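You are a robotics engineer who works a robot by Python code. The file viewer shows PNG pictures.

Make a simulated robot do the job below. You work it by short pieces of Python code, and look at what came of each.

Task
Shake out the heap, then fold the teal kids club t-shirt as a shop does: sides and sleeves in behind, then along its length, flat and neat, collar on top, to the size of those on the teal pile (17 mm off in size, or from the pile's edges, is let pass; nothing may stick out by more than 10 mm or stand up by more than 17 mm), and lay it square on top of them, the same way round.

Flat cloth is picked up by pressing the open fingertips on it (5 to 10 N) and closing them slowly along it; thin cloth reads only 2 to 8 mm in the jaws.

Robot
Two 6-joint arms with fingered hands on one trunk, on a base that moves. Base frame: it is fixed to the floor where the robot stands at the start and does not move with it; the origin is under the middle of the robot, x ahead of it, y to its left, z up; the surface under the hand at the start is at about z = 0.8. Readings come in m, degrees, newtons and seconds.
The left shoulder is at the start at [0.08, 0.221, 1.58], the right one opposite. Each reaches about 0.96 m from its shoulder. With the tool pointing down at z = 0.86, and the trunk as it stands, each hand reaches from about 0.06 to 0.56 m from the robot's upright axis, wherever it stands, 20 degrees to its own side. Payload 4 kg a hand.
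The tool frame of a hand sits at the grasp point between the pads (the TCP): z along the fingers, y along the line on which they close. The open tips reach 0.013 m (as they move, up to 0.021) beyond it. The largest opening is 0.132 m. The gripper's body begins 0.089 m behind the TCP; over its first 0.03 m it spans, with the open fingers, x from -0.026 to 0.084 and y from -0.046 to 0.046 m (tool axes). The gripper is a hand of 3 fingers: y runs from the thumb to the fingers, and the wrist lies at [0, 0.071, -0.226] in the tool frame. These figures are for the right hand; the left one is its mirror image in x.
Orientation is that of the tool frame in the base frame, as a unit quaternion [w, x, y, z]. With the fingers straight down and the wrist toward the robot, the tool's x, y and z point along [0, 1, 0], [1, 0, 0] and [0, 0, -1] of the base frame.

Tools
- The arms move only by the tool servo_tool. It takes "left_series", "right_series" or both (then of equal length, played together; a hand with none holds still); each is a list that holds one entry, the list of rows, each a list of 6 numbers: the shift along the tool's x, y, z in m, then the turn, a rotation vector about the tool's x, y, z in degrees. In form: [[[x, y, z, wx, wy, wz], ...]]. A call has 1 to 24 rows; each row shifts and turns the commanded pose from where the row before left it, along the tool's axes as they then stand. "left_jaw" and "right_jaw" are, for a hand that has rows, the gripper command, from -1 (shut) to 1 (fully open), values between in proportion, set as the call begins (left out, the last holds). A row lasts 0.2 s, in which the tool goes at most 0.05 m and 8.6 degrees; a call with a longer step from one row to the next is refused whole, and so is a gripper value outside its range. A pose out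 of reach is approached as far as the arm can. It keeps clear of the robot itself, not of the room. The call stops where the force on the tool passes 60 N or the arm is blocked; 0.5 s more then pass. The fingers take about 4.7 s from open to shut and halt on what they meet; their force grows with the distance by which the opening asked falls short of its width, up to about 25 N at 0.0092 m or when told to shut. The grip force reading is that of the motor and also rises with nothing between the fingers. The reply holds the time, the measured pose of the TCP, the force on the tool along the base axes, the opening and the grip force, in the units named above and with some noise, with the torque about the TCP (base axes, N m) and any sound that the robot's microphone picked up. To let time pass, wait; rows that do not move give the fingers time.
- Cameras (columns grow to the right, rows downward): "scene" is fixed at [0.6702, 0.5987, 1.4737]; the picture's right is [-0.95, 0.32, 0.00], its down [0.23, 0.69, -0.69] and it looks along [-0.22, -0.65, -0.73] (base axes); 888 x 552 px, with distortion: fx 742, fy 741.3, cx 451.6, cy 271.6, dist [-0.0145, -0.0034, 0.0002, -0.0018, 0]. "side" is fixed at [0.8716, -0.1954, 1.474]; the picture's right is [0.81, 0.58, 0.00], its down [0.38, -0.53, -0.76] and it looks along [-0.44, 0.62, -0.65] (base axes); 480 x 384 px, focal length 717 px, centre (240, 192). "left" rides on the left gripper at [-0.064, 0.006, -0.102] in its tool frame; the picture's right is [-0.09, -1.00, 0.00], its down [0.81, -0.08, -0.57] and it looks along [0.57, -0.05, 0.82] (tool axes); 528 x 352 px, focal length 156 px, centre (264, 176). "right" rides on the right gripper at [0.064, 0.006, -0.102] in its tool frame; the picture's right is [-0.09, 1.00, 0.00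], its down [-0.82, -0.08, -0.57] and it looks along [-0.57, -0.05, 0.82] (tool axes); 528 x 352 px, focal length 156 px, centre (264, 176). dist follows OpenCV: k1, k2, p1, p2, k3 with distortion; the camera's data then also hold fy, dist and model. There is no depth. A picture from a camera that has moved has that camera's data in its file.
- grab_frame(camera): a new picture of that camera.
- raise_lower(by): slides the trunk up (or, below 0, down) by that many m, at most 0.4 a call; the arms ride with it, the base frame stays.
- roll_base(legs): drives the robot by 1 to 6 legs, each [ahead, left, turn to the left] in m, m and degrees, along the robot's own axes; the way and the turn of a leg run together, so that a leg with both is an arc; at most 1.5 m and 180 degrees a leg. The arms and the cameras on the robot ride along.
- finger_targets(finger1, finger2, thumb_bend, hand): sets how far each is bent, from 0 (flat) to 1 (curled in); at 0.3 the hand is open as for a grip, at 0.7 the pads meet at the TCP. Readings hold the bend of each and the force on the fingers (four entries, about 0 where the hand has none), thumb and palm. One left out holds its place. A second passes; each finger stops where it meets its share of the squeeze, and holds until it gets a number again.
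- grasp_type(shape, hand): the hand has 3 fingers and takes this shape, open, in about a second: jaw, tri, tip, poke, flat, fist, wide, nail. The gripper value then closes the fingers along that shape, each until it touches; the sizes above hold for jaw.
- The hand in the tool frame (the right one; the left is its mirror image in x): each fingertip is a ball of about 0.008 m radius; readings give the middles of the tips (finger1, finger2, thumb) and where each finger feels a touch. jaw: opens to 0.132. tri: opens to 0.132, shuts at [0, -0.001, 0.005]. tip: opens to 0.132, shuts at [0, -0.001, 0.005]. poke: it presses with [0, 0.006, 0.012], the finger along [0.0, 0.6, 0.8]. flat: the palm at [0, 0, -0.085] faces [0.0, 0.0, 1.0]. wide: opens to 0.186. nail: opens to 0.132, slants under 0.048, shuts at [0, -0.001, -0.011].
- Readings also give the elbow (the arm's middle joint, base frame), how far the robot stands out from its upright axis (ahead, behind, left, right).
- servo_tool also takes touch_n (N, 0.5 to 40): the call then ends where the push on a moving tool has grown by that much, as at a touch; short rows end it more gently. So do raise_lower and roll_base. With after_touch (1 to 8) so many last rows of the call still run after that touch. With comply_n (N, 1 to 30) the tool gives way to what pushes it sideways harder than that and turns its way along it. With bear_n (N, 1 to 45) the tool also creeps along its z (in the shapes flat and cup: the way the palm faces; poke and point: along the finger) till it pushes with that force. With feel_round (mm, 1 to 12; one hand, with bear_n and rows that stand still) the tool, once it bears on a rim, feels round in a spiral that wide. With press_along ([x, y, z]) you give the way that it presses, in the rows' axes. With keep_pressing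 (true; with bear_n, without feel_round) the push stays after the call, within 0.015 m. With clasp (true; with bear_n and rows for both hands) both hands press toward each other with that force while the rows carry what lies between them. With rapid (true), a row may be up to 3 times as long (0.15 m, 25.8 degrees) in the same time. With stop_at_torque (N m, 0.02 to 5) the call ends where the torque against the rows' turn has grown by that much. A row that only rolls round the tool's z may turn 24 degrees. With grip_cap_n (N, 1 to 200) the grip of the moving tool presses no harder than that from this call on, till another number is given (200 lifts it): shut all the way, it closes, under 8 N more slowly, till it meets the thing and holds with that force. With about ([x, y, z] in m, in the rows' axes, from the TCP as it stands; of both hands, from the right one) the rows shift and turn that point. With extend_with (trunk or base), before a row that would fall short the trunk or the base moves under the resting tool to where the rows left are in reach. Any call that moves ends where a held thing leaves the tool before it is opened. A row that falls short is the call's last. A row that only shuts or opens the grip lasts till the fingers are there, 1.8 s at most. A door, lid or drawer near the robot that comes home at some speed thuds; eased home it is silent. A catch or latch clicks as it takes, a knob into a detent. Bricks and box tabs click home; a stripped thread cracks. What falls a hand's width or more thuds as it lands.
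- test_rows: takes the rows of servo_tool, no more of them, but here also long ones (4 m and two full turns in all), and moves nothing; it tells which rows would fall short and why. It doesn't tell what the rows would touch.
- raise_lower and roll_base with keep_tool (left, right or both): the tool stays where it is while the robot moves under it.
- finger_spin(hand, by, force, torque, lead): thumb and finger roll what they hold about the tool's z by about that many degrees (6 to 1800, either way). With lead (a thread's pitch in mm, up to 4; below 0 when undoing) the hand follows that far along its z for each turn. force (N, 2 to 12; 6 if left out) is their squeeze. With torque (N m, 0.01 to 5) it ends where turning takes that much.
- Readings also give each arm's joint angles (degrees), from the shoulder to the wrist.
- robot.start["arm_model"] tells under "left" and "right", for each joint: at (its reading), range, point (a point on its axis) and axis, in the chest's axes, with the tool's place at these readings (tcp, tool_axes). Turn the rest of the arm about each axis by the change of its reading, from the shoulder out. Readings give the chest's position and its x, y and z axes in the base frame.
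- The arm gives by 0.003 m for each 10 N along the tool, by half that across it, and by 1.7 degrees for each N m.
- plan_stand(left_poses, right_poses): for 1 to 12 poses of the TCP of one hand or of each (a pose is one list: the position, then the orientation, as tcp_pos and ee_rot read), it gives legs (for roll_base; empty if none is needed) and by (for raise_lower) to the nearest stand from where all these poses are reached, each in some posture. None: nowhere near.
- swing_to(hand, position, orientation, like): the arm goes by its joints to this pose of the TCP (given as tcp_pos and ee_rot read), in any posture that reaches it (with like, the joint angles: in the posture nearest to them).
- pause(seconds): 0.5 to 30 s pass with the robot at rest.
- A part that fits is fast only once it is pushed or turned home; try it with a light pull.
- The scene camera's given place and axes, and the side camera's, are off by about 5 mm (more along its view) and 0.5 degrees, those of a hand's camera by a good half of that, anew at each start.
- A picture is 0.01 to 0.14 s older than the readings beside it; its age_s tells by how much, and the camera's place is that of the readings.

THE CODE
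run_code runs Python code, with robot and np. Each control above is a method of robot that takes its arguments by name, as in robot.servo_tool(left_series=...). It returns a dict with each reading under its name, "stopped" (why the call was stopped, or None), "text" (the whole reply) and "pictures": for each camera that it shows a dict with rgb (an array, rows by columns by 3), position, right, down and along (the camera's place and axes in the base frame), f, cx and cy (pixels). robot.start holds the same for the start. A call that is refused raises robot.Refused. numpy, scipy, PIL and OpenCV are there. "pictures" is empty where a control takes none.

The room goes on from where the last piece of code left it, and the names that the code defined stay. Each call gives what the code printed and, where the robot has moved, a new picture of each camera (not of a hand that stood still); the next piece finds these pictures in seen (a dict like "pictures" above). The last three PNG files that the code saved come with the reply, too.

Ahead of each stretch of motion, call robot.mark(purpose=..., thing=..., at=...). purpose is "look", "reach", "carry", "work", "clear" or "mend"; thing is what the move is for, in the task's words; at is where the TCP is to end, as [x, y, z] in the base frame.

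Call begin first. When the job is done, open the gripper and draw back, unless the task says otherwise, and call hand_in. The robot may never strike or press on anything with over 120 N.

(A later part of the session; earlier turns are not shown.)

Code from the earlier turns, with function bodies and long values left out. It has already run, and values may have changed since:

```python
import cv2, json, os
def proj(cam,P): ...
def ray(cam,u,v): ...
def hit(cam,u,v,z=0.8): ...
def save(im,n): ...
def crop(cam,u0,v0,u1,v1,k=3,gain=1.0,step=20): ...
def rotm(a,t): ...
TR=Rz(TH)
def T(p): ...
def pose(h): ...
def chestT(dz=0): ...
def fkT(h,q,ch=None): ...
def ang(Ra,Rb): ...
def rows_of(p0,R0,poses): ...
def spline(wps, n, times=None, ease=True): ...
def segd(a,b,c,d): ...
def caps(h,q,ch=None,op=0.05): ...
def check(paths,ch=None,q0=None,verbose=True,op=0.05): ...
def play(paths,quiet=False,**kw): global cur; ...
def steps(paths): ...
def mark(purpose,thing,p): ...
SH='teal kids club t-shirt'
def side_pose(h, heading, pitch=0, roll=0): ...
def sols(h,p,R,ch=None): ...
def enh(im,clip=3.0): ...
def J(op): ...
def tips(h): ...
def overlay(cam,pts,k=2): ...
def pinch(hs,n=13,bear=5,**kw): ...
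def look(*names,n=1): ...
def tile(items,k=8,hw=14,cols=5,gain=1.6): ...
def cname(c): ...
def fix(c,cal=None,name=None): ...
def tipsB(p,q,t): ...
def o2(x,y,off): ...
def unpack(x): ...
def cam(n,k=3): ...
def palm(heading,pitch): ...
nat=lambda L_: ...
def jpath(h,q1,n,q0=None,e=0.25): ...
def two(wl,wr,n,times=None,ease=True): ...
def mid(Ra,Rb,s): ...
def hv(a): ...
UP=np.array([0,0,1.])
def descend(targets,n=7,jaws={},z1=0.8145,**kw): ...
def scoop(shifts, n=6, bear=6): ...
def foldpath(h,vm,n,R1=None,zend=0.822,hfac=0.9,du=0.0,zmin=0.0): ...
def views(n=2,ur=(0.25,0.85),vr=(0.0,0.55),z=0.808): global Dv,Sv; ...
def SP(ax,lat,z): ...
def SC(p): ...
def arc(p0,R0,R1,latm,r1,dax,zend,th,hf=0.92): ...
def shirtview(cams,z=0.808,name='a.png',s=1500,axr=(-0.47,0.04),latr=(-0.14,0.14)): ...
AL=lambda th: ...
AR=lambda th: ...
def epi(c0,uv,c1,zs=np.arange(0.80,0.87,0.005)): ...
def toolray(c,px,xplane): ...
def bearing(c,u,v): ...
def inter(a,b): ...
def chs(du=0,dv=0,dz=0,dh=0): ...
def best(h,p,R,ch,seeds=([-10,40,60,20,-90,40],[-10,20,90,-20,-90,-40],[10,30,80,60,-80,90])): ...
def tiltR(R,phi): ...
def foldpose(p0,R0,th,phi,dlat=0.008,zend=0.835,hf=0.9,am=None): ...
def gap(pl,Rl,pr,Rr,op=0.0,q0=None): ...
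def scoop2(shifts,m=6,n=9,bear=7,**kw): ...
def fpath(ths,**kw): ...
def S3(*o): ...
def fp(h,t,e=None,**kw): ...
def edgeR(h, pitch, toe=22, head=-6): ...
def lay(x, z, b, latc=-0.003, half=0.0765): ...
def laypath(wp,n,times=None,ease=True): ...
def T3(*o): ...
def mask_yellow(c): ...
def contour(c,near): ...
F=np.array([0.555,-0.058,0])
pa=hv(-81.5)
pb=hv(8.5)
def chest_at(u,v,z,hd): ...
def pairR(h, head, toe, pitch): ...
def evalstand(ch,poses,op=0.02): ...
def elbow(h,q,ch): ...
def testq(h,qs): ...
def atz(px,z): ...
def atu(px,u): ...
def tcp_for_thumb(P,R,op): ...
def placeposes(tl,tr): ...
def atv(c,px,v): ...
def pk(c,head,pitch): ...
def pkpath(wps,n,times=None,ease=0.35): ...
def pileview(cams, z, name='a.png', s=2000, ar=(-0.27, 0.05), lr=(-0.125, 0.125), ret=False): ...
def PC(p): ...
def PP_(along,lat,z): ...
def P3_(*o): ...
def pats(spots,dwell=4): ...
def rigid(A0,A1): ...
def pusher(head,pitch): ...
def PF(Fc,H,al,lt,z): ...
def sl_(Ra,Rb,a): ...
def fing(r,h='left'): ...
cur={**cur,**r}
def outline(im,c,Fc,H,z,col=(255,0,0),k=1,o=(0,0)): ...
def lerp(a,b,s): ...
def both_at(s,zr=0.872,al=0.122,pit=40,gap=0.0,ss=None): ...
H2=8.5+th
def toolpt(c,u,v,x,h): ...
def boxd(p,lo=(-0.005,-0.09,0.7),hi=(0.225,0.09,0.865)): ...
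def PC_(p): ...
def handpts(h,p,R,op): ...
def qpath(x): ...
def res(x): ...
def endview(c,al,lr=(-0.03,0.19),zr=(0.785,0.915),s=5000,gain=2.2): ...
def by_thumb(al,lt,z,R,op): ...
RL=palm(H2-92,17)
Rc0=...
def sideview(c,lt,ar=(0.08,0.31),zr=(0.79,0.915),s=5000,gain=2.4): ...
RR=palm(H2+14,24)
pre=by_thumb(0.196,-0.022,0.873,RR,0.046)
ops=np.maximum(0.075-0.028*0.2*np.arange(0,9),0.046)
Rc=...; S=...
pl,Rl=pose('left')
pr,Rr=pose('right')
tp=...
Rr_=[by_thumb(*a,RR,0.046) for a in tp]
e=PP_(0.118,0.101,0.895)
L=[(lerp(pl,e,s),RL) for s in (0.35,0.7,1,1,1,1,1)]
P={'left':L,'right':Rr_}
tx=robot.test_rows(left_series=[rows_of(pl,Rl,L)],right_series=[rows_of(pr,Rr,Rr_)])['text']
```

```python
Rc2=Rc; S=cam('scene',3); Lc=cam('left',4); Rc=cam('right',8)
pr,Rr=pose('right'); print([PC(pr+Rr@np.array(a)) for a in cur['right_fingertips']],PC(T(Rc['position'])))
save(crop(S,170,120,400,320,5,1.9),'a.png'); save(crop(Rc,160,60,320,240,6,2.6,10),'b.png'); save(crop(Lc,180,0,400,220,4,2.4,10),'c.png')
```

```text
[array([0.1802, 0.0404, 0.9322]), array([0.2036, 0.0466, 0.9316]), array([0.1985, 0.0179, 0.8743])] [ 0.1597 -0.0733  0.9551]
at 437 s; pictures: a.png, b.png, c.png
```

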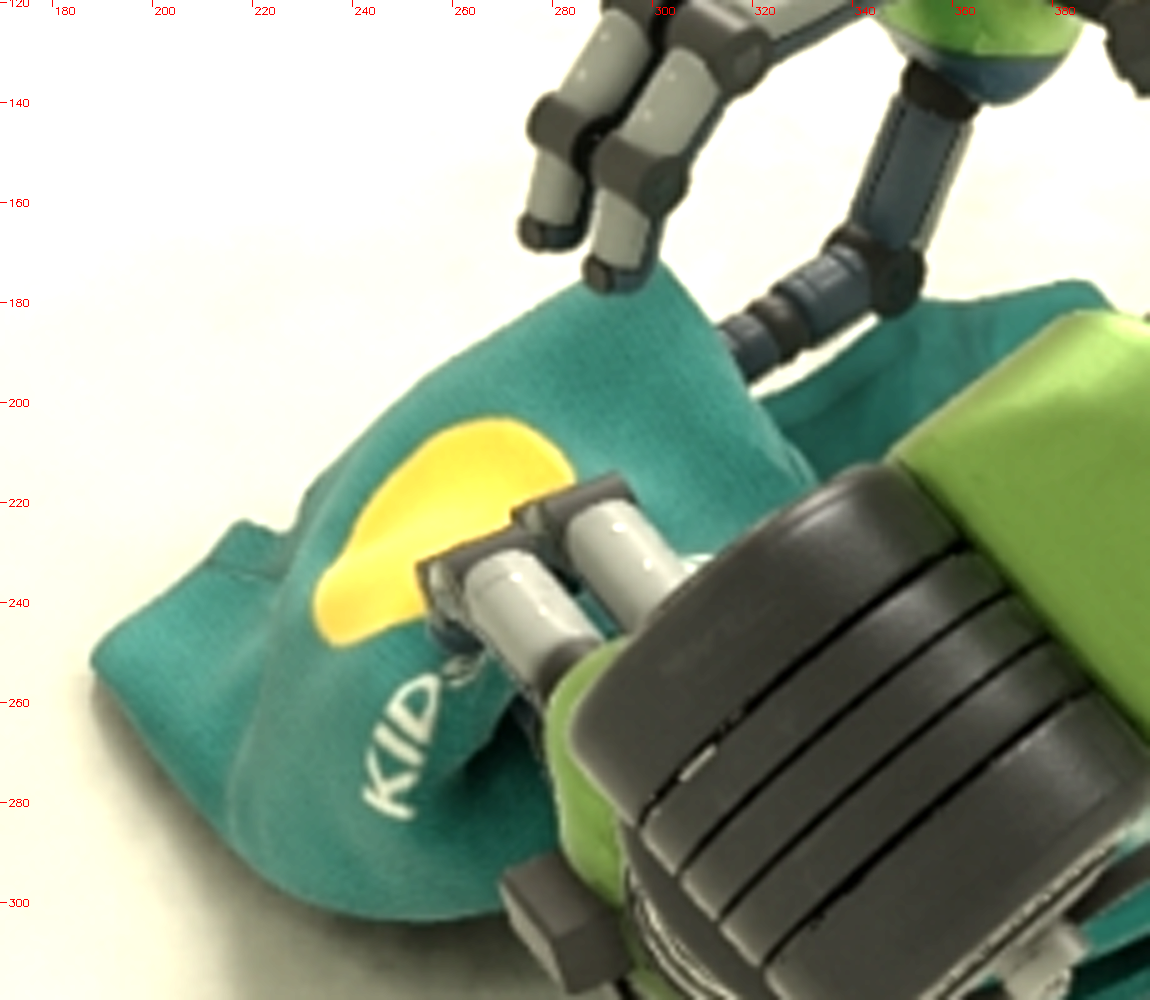

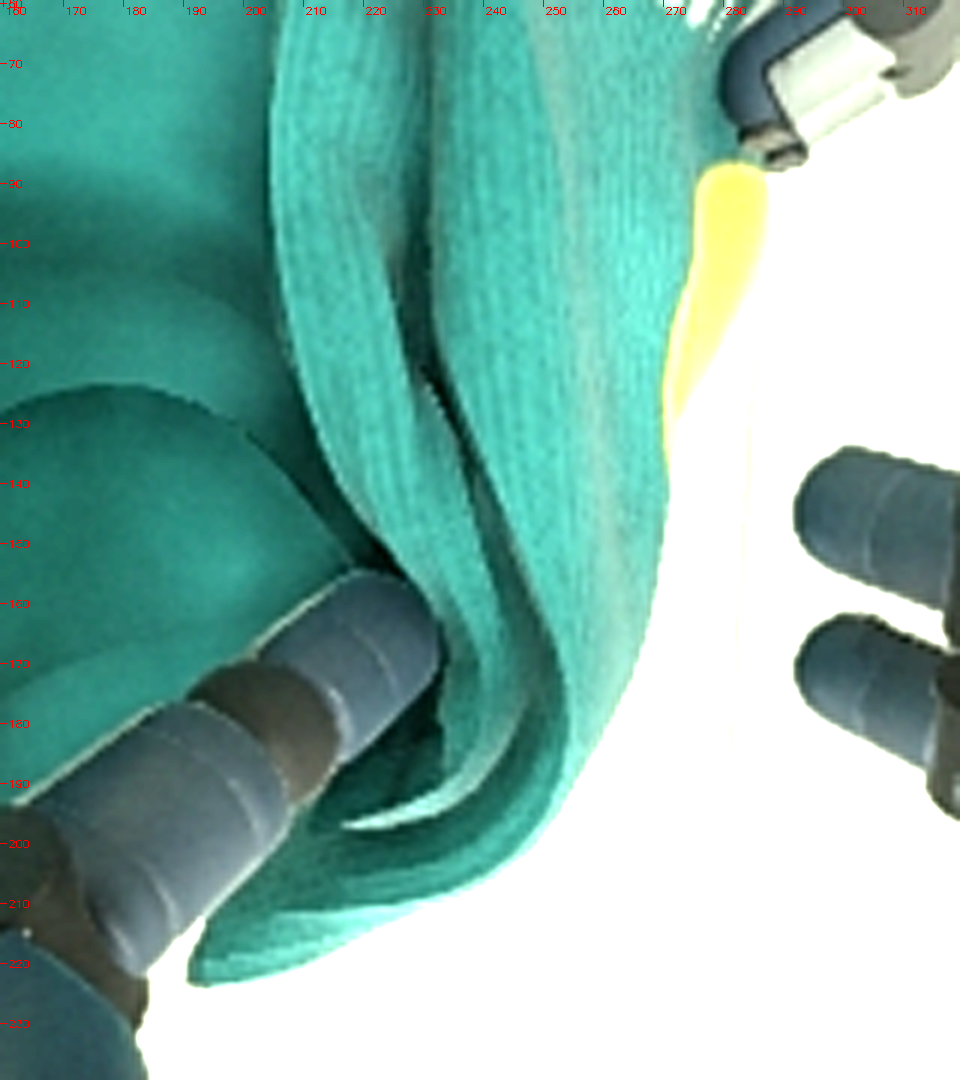

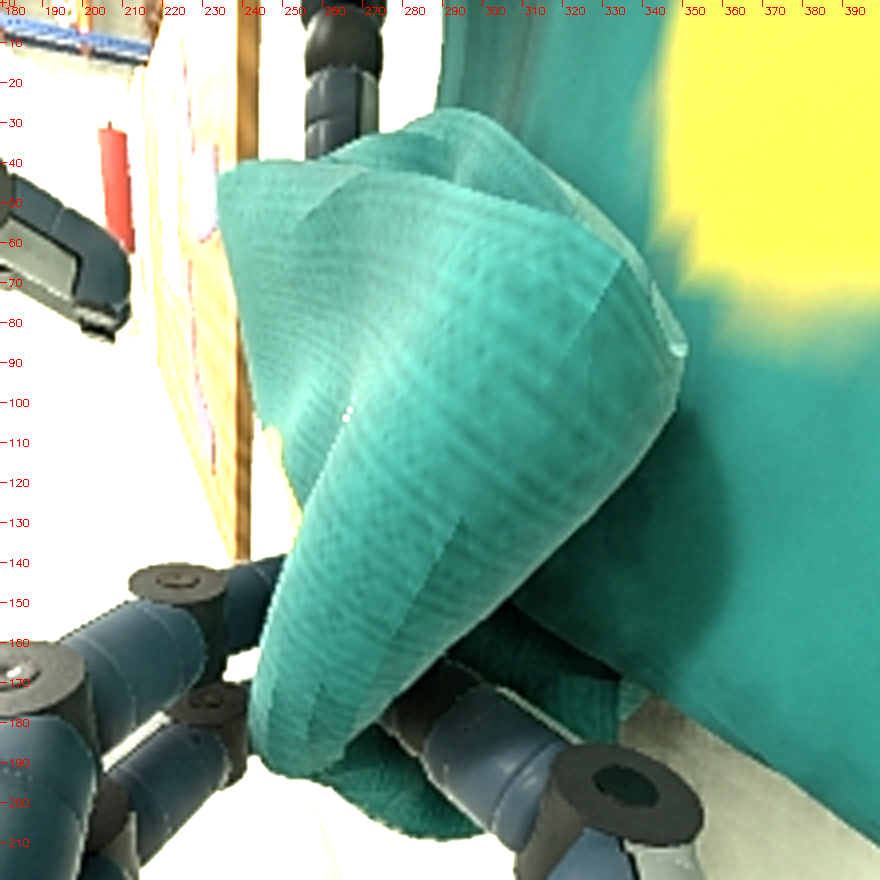

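```python
pl,Rl=pose('left')
RL2=rotm(pa,-np.radians(18))@RL if (rotm(pa,-np.radians(18))@(-pb))[2]>0 else rotm(pa,np.radians(18))@RL
e=PP_(0.112,0.094,0.918)
L=spline([(pl,Rl),(e,RL2)],6)
P={'left':L}; steps(P); check(P,op=0.05)
tx=robot.test_rows(left_series=[rows_of(pl,Rl,L)])['text']; print(tx[:100])
if 'fall short' not in tx:
    mark('mend',SH,e)
    r=play(P); fing(r)
    S=cam('scene',3); Lc=cam('left',4); Rc=cam('right',6)
    save(crop(S,170,120,400,320,5,1.9),'a.png'); save(crop(Rc,140,0,340,240,5,2.6,10),'b.png'); save(crop(Lc,180,0,400,220,4,2.4,10),'c.png')
```

```text
left 6 max step 0.0054 3.9
left maxerr 0.0000 at 3 qmin [  16.   21.   55.   30. -105. -105.] qmax [ 16.  26.  61.  32. -93. -97.] maxdq 3.1 end [  16.   26.   55.   30. -105.  -97.]
arm gap [0.05 0.   5.   5.  ]
every row is in reach
left fingertips at the last pose, as now bent (base frame): [[0.648, -0.025, 0
t 438.4 stopped None
  left uvz [ 0.6377 -0.1522  0.9179] {'ft_force': [0.4, -0.6, -0.4], 'opening': 0.0, 'grasp_force': 12.7, 'joint angles': [15.9, 25.5, 0.0, 56.8, 29.5, -105.7, -96.0]}
  right uvz [ 0.5756 -0.2405  0.9059] {'ft_force': [2.2, 0.7, -0.2], 'opening': 0.0454, 'grasp_force': 0.1, 'joint angles': [-44.7, -5.4, 0.0, 99.9, -11.8, -71.1, 27.9]}
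  err left [ 0.0008 -0.0003 -0.0001] 0.3
438.4 [0.69, 0.71, 0.7] [[-0.012, 0.0086, 0.0055], [0.0128, 0.0056, 0.0069], [-0.0004, -0.0096, 0.005]] [0.0, 0.0, 0.1, 0.0, 0.1, 0.0] 0.0 None
at 439 s; pictures: scene, left, side, a.png, b.png, c.png
```

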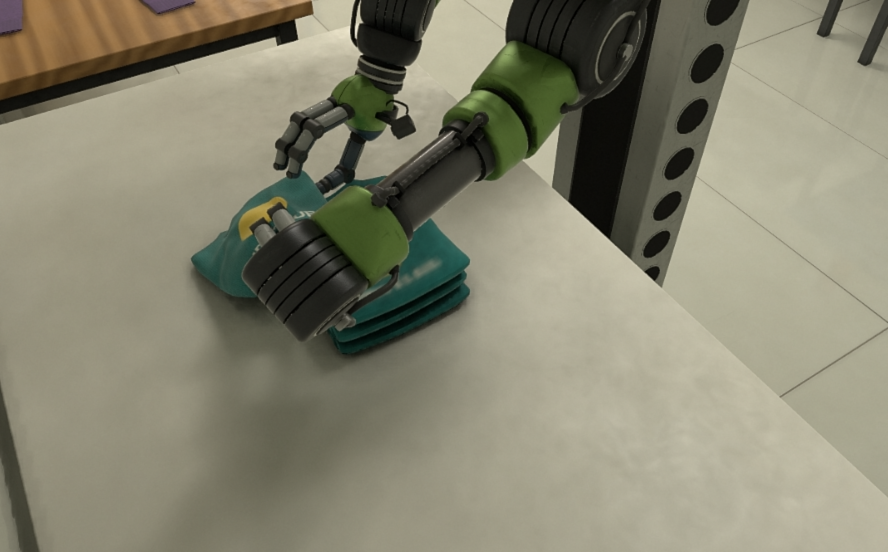

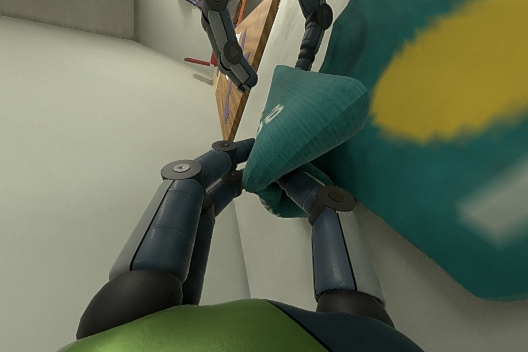

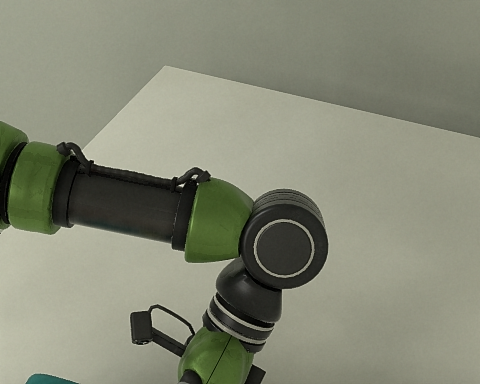

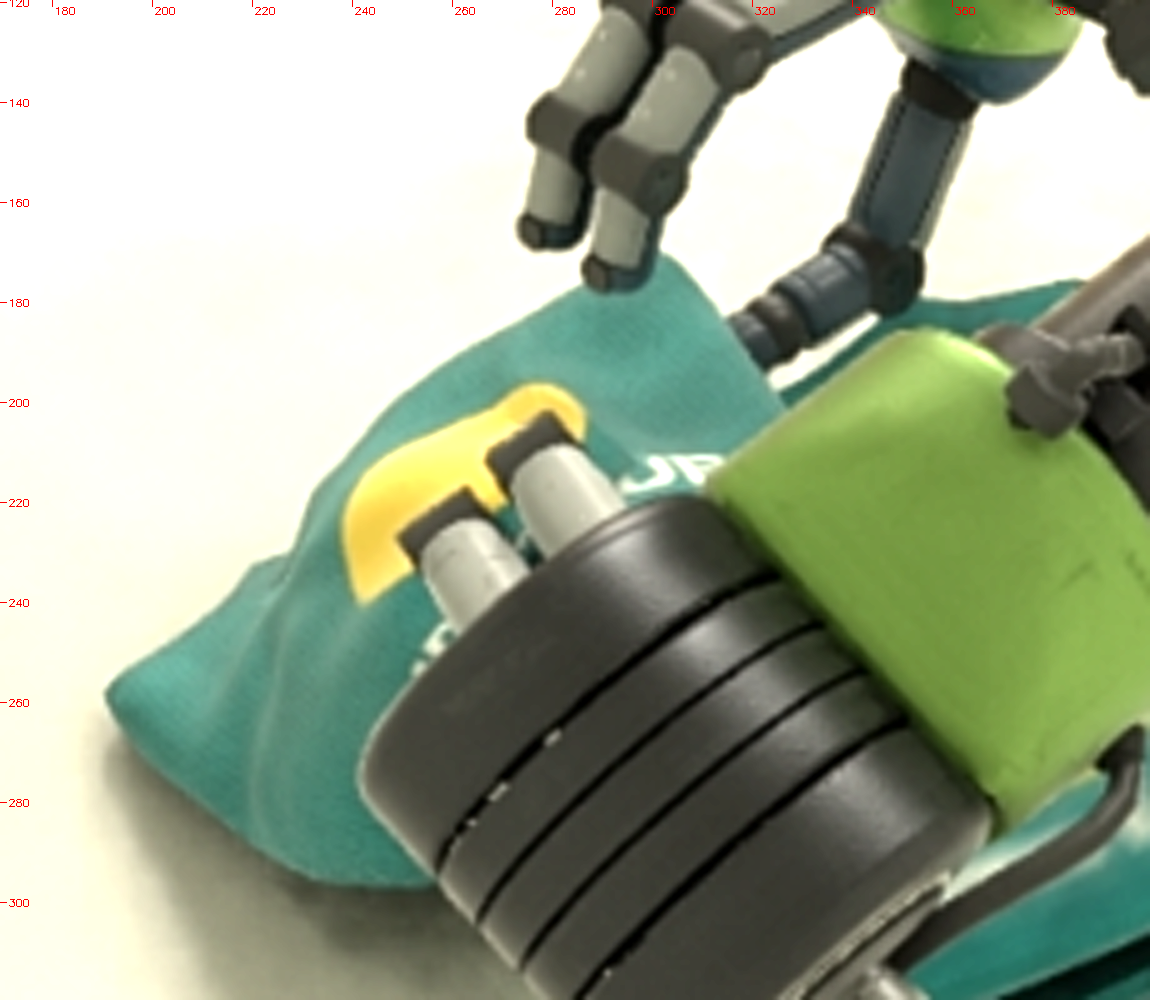

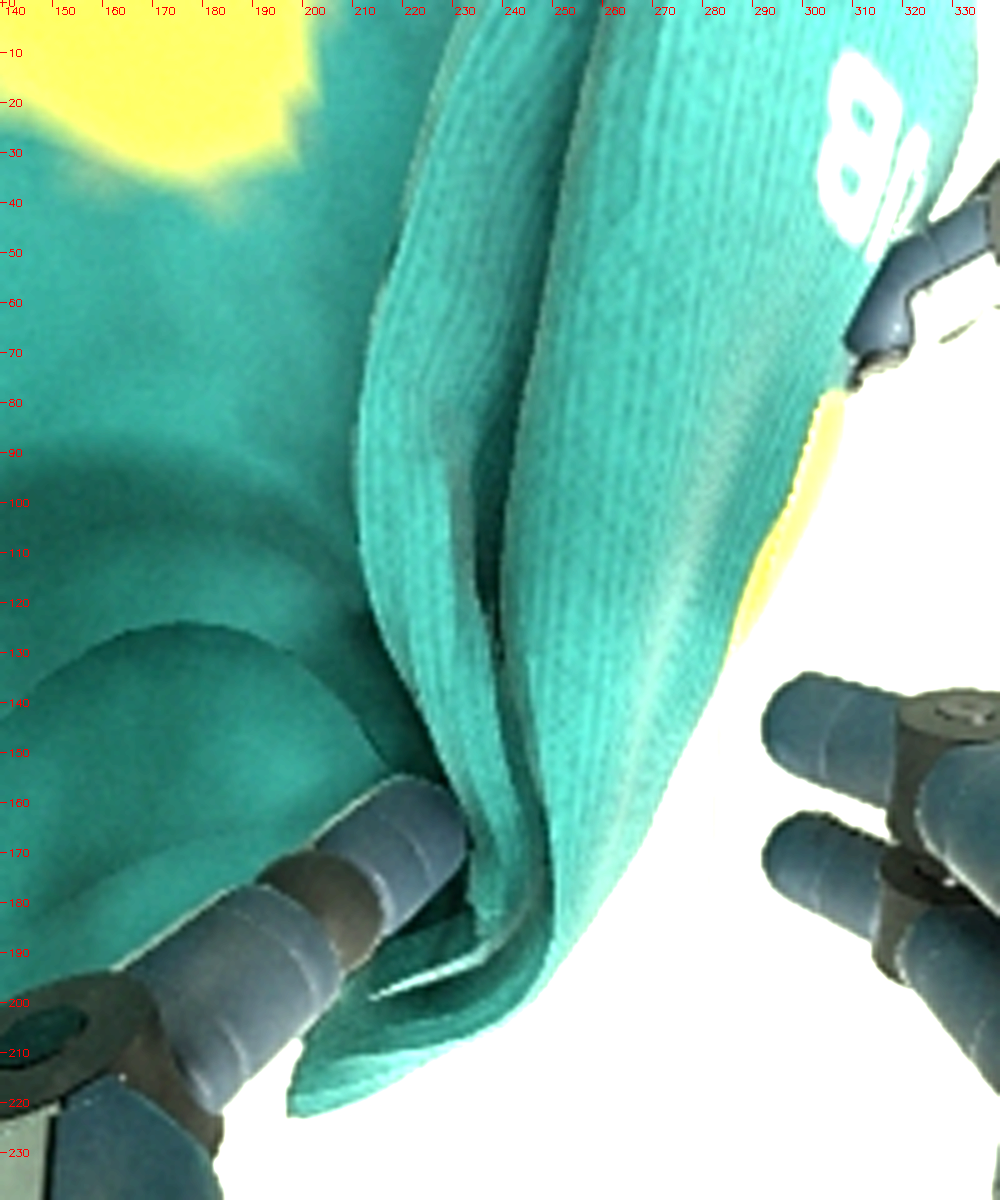

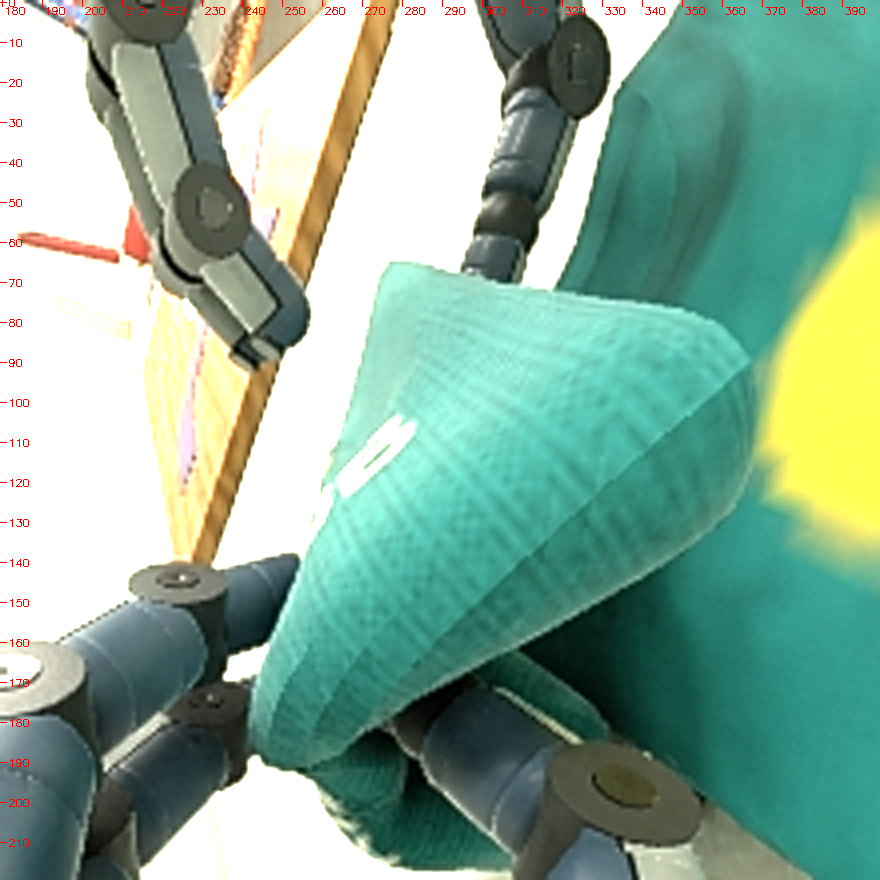

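```python
def atlat(c,u,v,lt):
    o=T(c['position']); d=T(ray(c,u,v)); s=(lt-(o-F)@pb)/(d@pb); return PC(o+s*d)
for px in ((211,100),(222,140),(232,162),(234,178),(247,175),(213,198),(197,221)):
    print(px,[atlat(Rc,*px,l)[[0,2]].tolist() for l in (0.0,0.01,0.02,0.03)])
for px in ((303,171),(312,181),(319,190),(326,199)):
    print('scene',px,[PC(T(hit(S,*px,z)))[:2].tolist() for z in (0.88,0.89,0.90)])
print('ridge',P3_((S,303,171),(Lc,277,65),(Rc,251,188)))
for px in ((300,68),(325,72),(345,75),(366,92)):
    o=T(Lc['position']); d=T(ray(Lc,*px))
    print('left',px,[PC(o+d*(a-(o-F)@pa)/(d@pa))[1:].tolist() for a in (0.09,0.13,0.17,0.2)])
```

```text
(211, 100) [[0.1535, 0.8905], [0.1527, 0.8816], [0.1519, 0.8727], [0.1511, 0.8638]]
(222, 140) [[0.1746, 0.8952], [0.1766, 0.8869], [0.1787, 0.8787], [0.1808, 0.8705]]
(232, 162) [[0.1872, 0.901], [0.191, 0.8935], [0.1947, 0.8861], [0.1985, 0.8787]]
(234, 178) [[0.1975, 0.9015], [0.2027, 0.8941], [0.2079, 0.8868], [0.2131, 0.8794]]
(247, 175) [[0.1939, 0.911], [0.1986, 0.9049], [0.2033, 0.8989], [0.208, 0.8928]]
(213, 198) [[0.2166, 0.8818], [0.2244, 0.8717], [0.2322, 0.8617], [0.24, 0.8516]]
(197, 221) [[0.2439, 0.8603], [0.2555, 0.8473], [0.267, 0.8344], [0.2785, 0.8214]]
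scene (303, 171) [[0.2387, 0.0079], [0.2267, 0.0124], [0.2146, 0.0169]]
scene (312, 181) [[0.2145, 0.0077], [0.2028, 0.0122], [0.1912, 0.0167]]
scene (319, 190) [[0.194, 0.0087], [0.1827, 0.0132], [0.1714, 0.0177]]
scene (326, 199) [[0.1741, 0.0096], [0.1631, 0.0141], [0.1521, 0.0186]]
ridge (array([0.212 , 0.0173, 0.9009]), [0.8, 3.0, 3.1])
left (300, 68) [[0.0333, 0.93], [0.0247, 0.9103], [0.016, 0.8907], [0.0095, 0.876]]
left (325, 72) [[0.0294, 0.9169], [0.0187, 0.8904], [0.008, 0.864], [-0.0, 0.8441]]
left (345, 75) [[0.0259, 0.9054], [0.0133, 0.8728], [0.0008, 0.8403], [-0.0086, 0.8159]]
left (366, 92) [[0.0266, 0.8865], [0.0144, 0.8441], [0.0023, 0.8017], [-0.0069, 0.7699]]
at 439 s; pictures: none, as the robot has not moved
```

```python
tp=[(0.198,0.021,0.874),(0.197,0.025,0.8738),(0.196,0.029,0.8738),(0.196,0.032,0.8738)]
Rr_=[by_thumb(*a,RR,0.046) for a in tp]
P={'right':Rr_}; steps(P); check(P,op=0.05)
mark('mend',SH,Rr_[-1][0])
r=play(P); fing(r,'right')
S=cam('scene',3); Lc=cam('left',4); Rc=cam('right',6)
save(crop(S,170,120,400,320,5,1.9),'a.png'); save(crop(Rc,140,0,340,240,5,2.6,10),'b.png')
```

```text
right 4 max step 0.0041 0.18
right maxerr 0.0000 at 1 qmin [-44.  -4.  97. -12. -71.  26.] qmax [-43.  -3.  98. -11. -71.  27.] maxdq 1.4 end [-43.  -3.  97. -11. -71.  26.]
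arm gap [0.04 3.   5.   5.  ]
t 439.7 stopped None
  left uvz [ 0.6374 -0.1519  0.918 ] {'ft_force': [0.3, -0.6, 0.0], 'opening': 0.0, 'grasp_force': 12.9, 'joint angles': [16.0, 25.1, 0.0, 57.3, 29.7, -105.7, -95.5]}
  right uvz [ 0.589  -0.2371  0.9052] {'ft_force': [2.0, 0.9, -0.2], 'opening': 0.0462, 'grasp_force': 0.1, 'joint angles': [-43.8, -3.5, 0.0, 97.8, -11.8, -70.6, 26.9]}
  err right [-0.0006 -0.0002  0.0005] 0.3
439.7 [0.56, 0.56, 0.56] [[0.0125, 0.0315, 0.0049], [-0.0117, 0.0311, 0.0054], [0.0001, -0.0321, 0.0045]] [0.0, 0.0, 0.0, 0.0, 0.4, 0.1] 0.0462 None
at 440 s; pictures: scene, right, side, a.png, b.png
```

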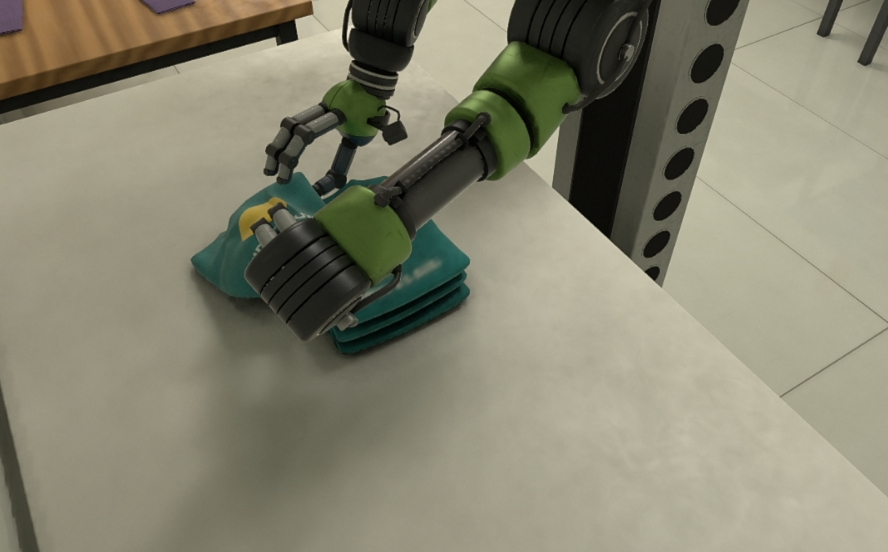

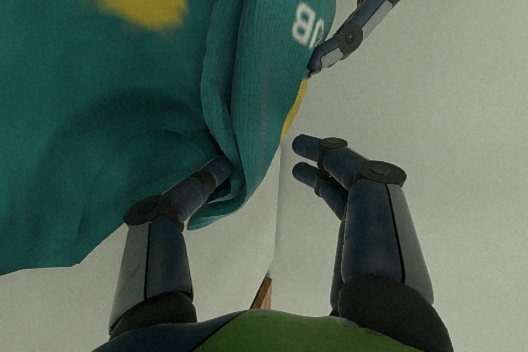

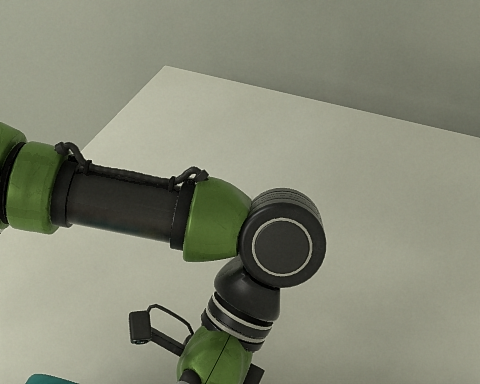

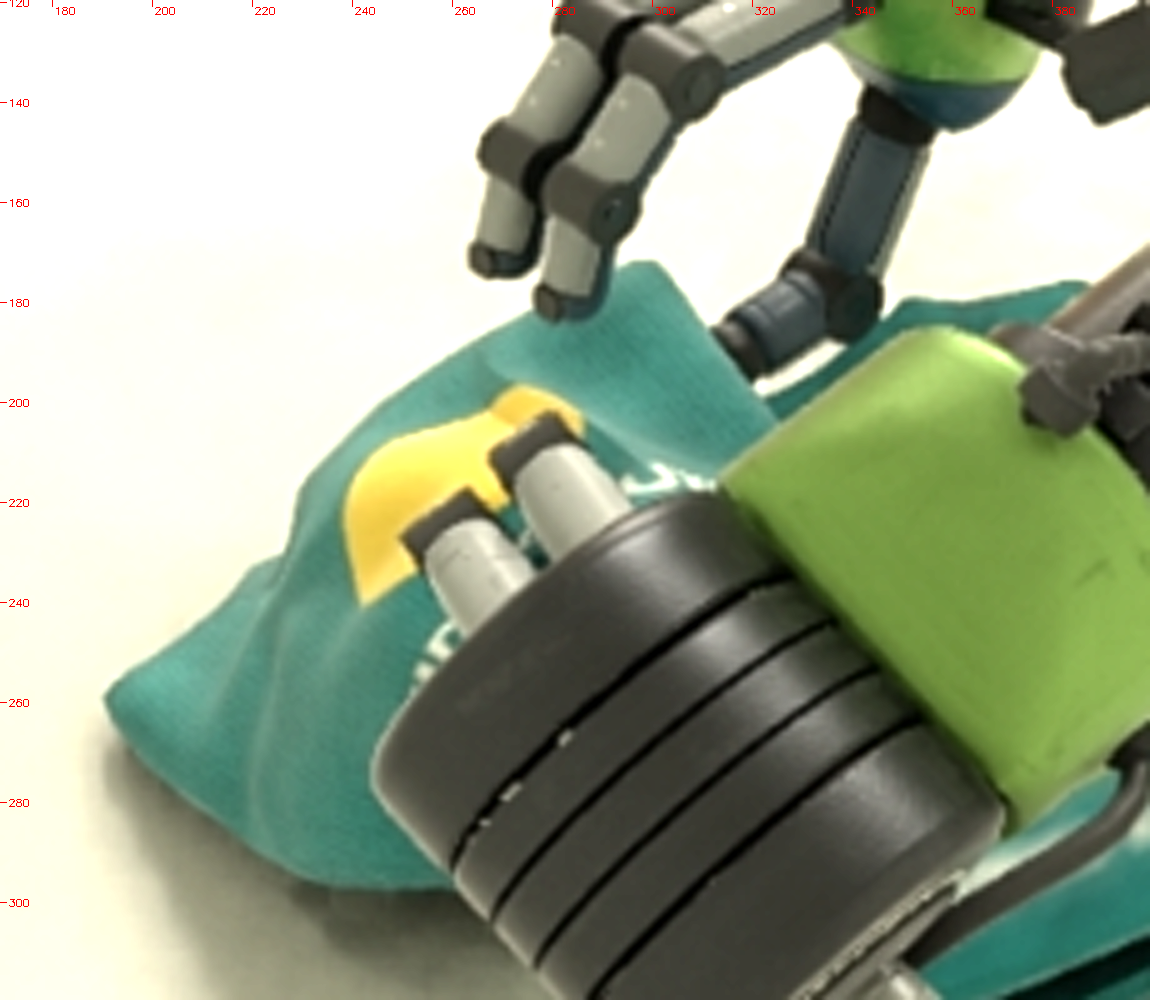

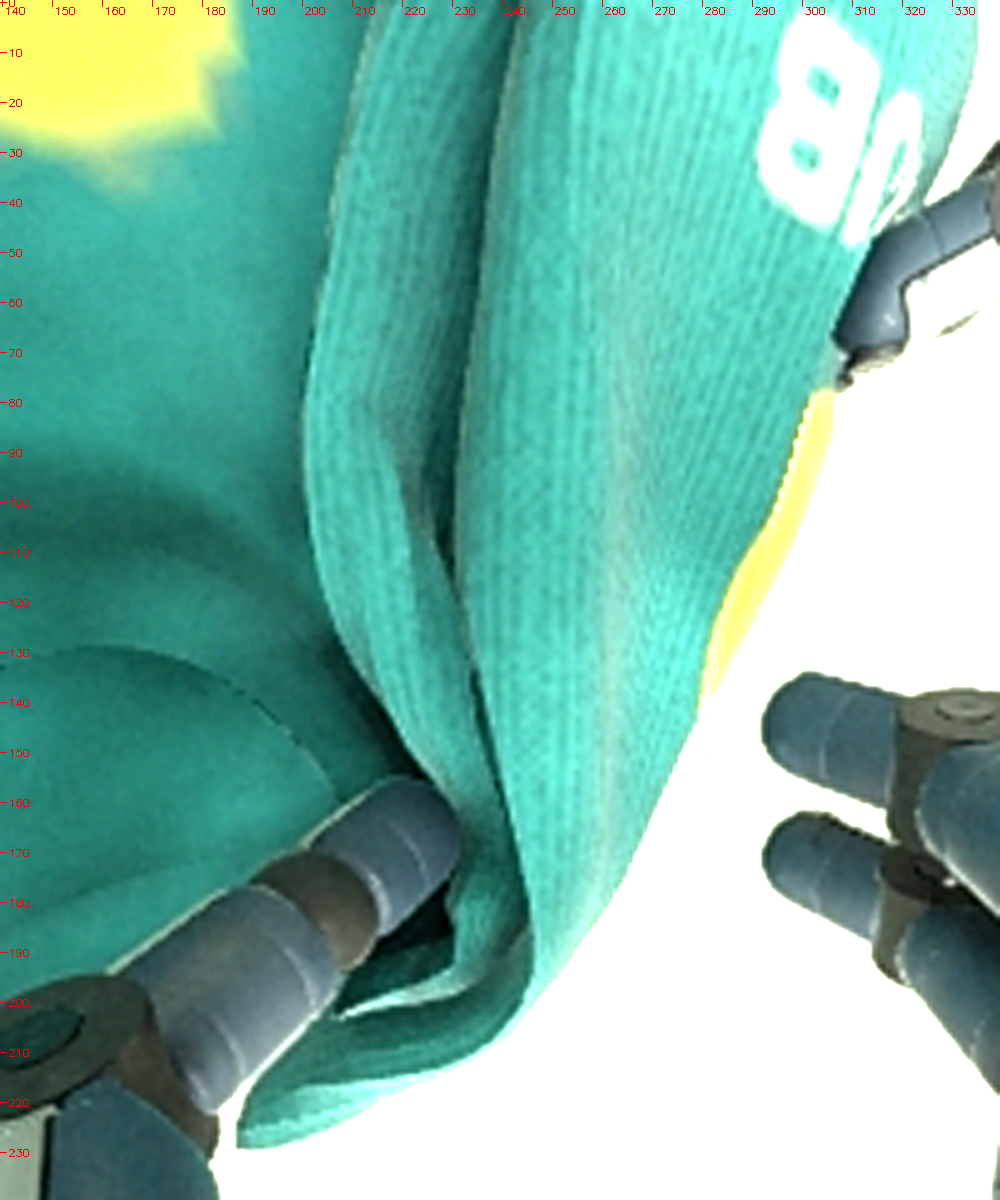

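```python
pl,Rl=pose('left'); pr,Rr=pose('right')
def RLf(pitch,roll,head=None): 
    R=palm(H2-92 if head is None else head,pitch); M=rotm(pa,np.radians(roll))
    if (M@(-pb))[2]*roll<0: M=M.T
    return M@R
RL3=RLf(27,18); e=PP_(0.112,0.088,0.953)
tp=[(0.196,0.026,0.8745),(0.196,0.016,0.8745),(0.195,0.006,0.8745),(0.192,-0.002,0.8745),(0.188,-0.006,0.8745)]+[(0.186,-0.007,0.8745)]*4
Rr_=[by_thumb(*a,RR,0.046) for a in tp]
L=[(pl,Rl)]*2+spline([(pl,Rl),(e,RL3)],7)
P={'left':L,'right':Rr_}; steps(P); check(P,op=0.05)
tx=robot.test_rows(left_series=[rows_of(pl,Rl,L)],right_series=[rows_of(pr,Rr,Rr_)])['text']; print(tx[:100])
if 'fall short' not in tx:
    mark('mend',SH,e)
    r=play(P); fing(r)
    Rc3=Rc; S=cam('scene',3); Lc=cam('left',4); Rc=cam('right',6)
    save(crop(S,170,120,400,320,5,1.9),'a.png'); save(crop(Rc,140,0,360,240,5,2.6,10),'b.png'); save(crop(Lc,180,0,440,260,4,2.4,10),'c.png')
```

```text
left 9 max step 0.0068 1.92
right 9 max step 0.01 0.34
left maxerr 0.0000 at 8 qmin [  13.   24.   55.   22. -114.  -96.] qmax [  16.   26.   70.   30. -105.  -92.] maxdq 2.7 end [  13.   24.   70.   22. -114.  -92.]
right maxerr 0.0000 at 5 qmin [-49.  -6.  98. -13. -72.  27.] qmax [-44.  -4. 101. -11. -71.  32.] maxdq 1.3 end [-49.  -6. 101. -13. -72.  32.]
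arm gap [0.046 0.    5.    5.   ]
every row is in reach
left fingertips at the last pose, as now bent (base frame): [[0.642, -0.028, 0
t 442.5 stopped None
  left uvz [ 0.6309 -0.1522  0.9534] {'ft_force': [0.7, -0.5, 0.0], 'opening': 0.0, 'grasp_force': 12.4, 'joint angles': [13.2, 23.2, 0.0, 71.4, 22.0, -114.8, -91.5]}
  right uvz [ 0.5507 -0.2298  0.9055] {'ft_force': [2.8, 0.9, -0.8], 'opening': 0.0462, 'grasp_force': 0.1, 'joint angles': [-48.9, -6.7, 0.0, 101.2, -13.4, -72.2, 32.2]}
  err left [-0.0001  0.0001  0.0004] 0.2
  err right [ 0.0007 -0.0003  0.0001] 0.3
442.5 [0.69, 0.71, 0.7] [[-0.012, 0.0086, 0.0055], [0.0128, 0.0056, 0.0069], [-0.0004, -0.0096, 0.005]] [0.0, 0.1, 0.1, 0.0, 0.0, 0.1] 0.0 None
at 443 s; pictures: scene, right, left, side, a.png, b.png, c.png
```

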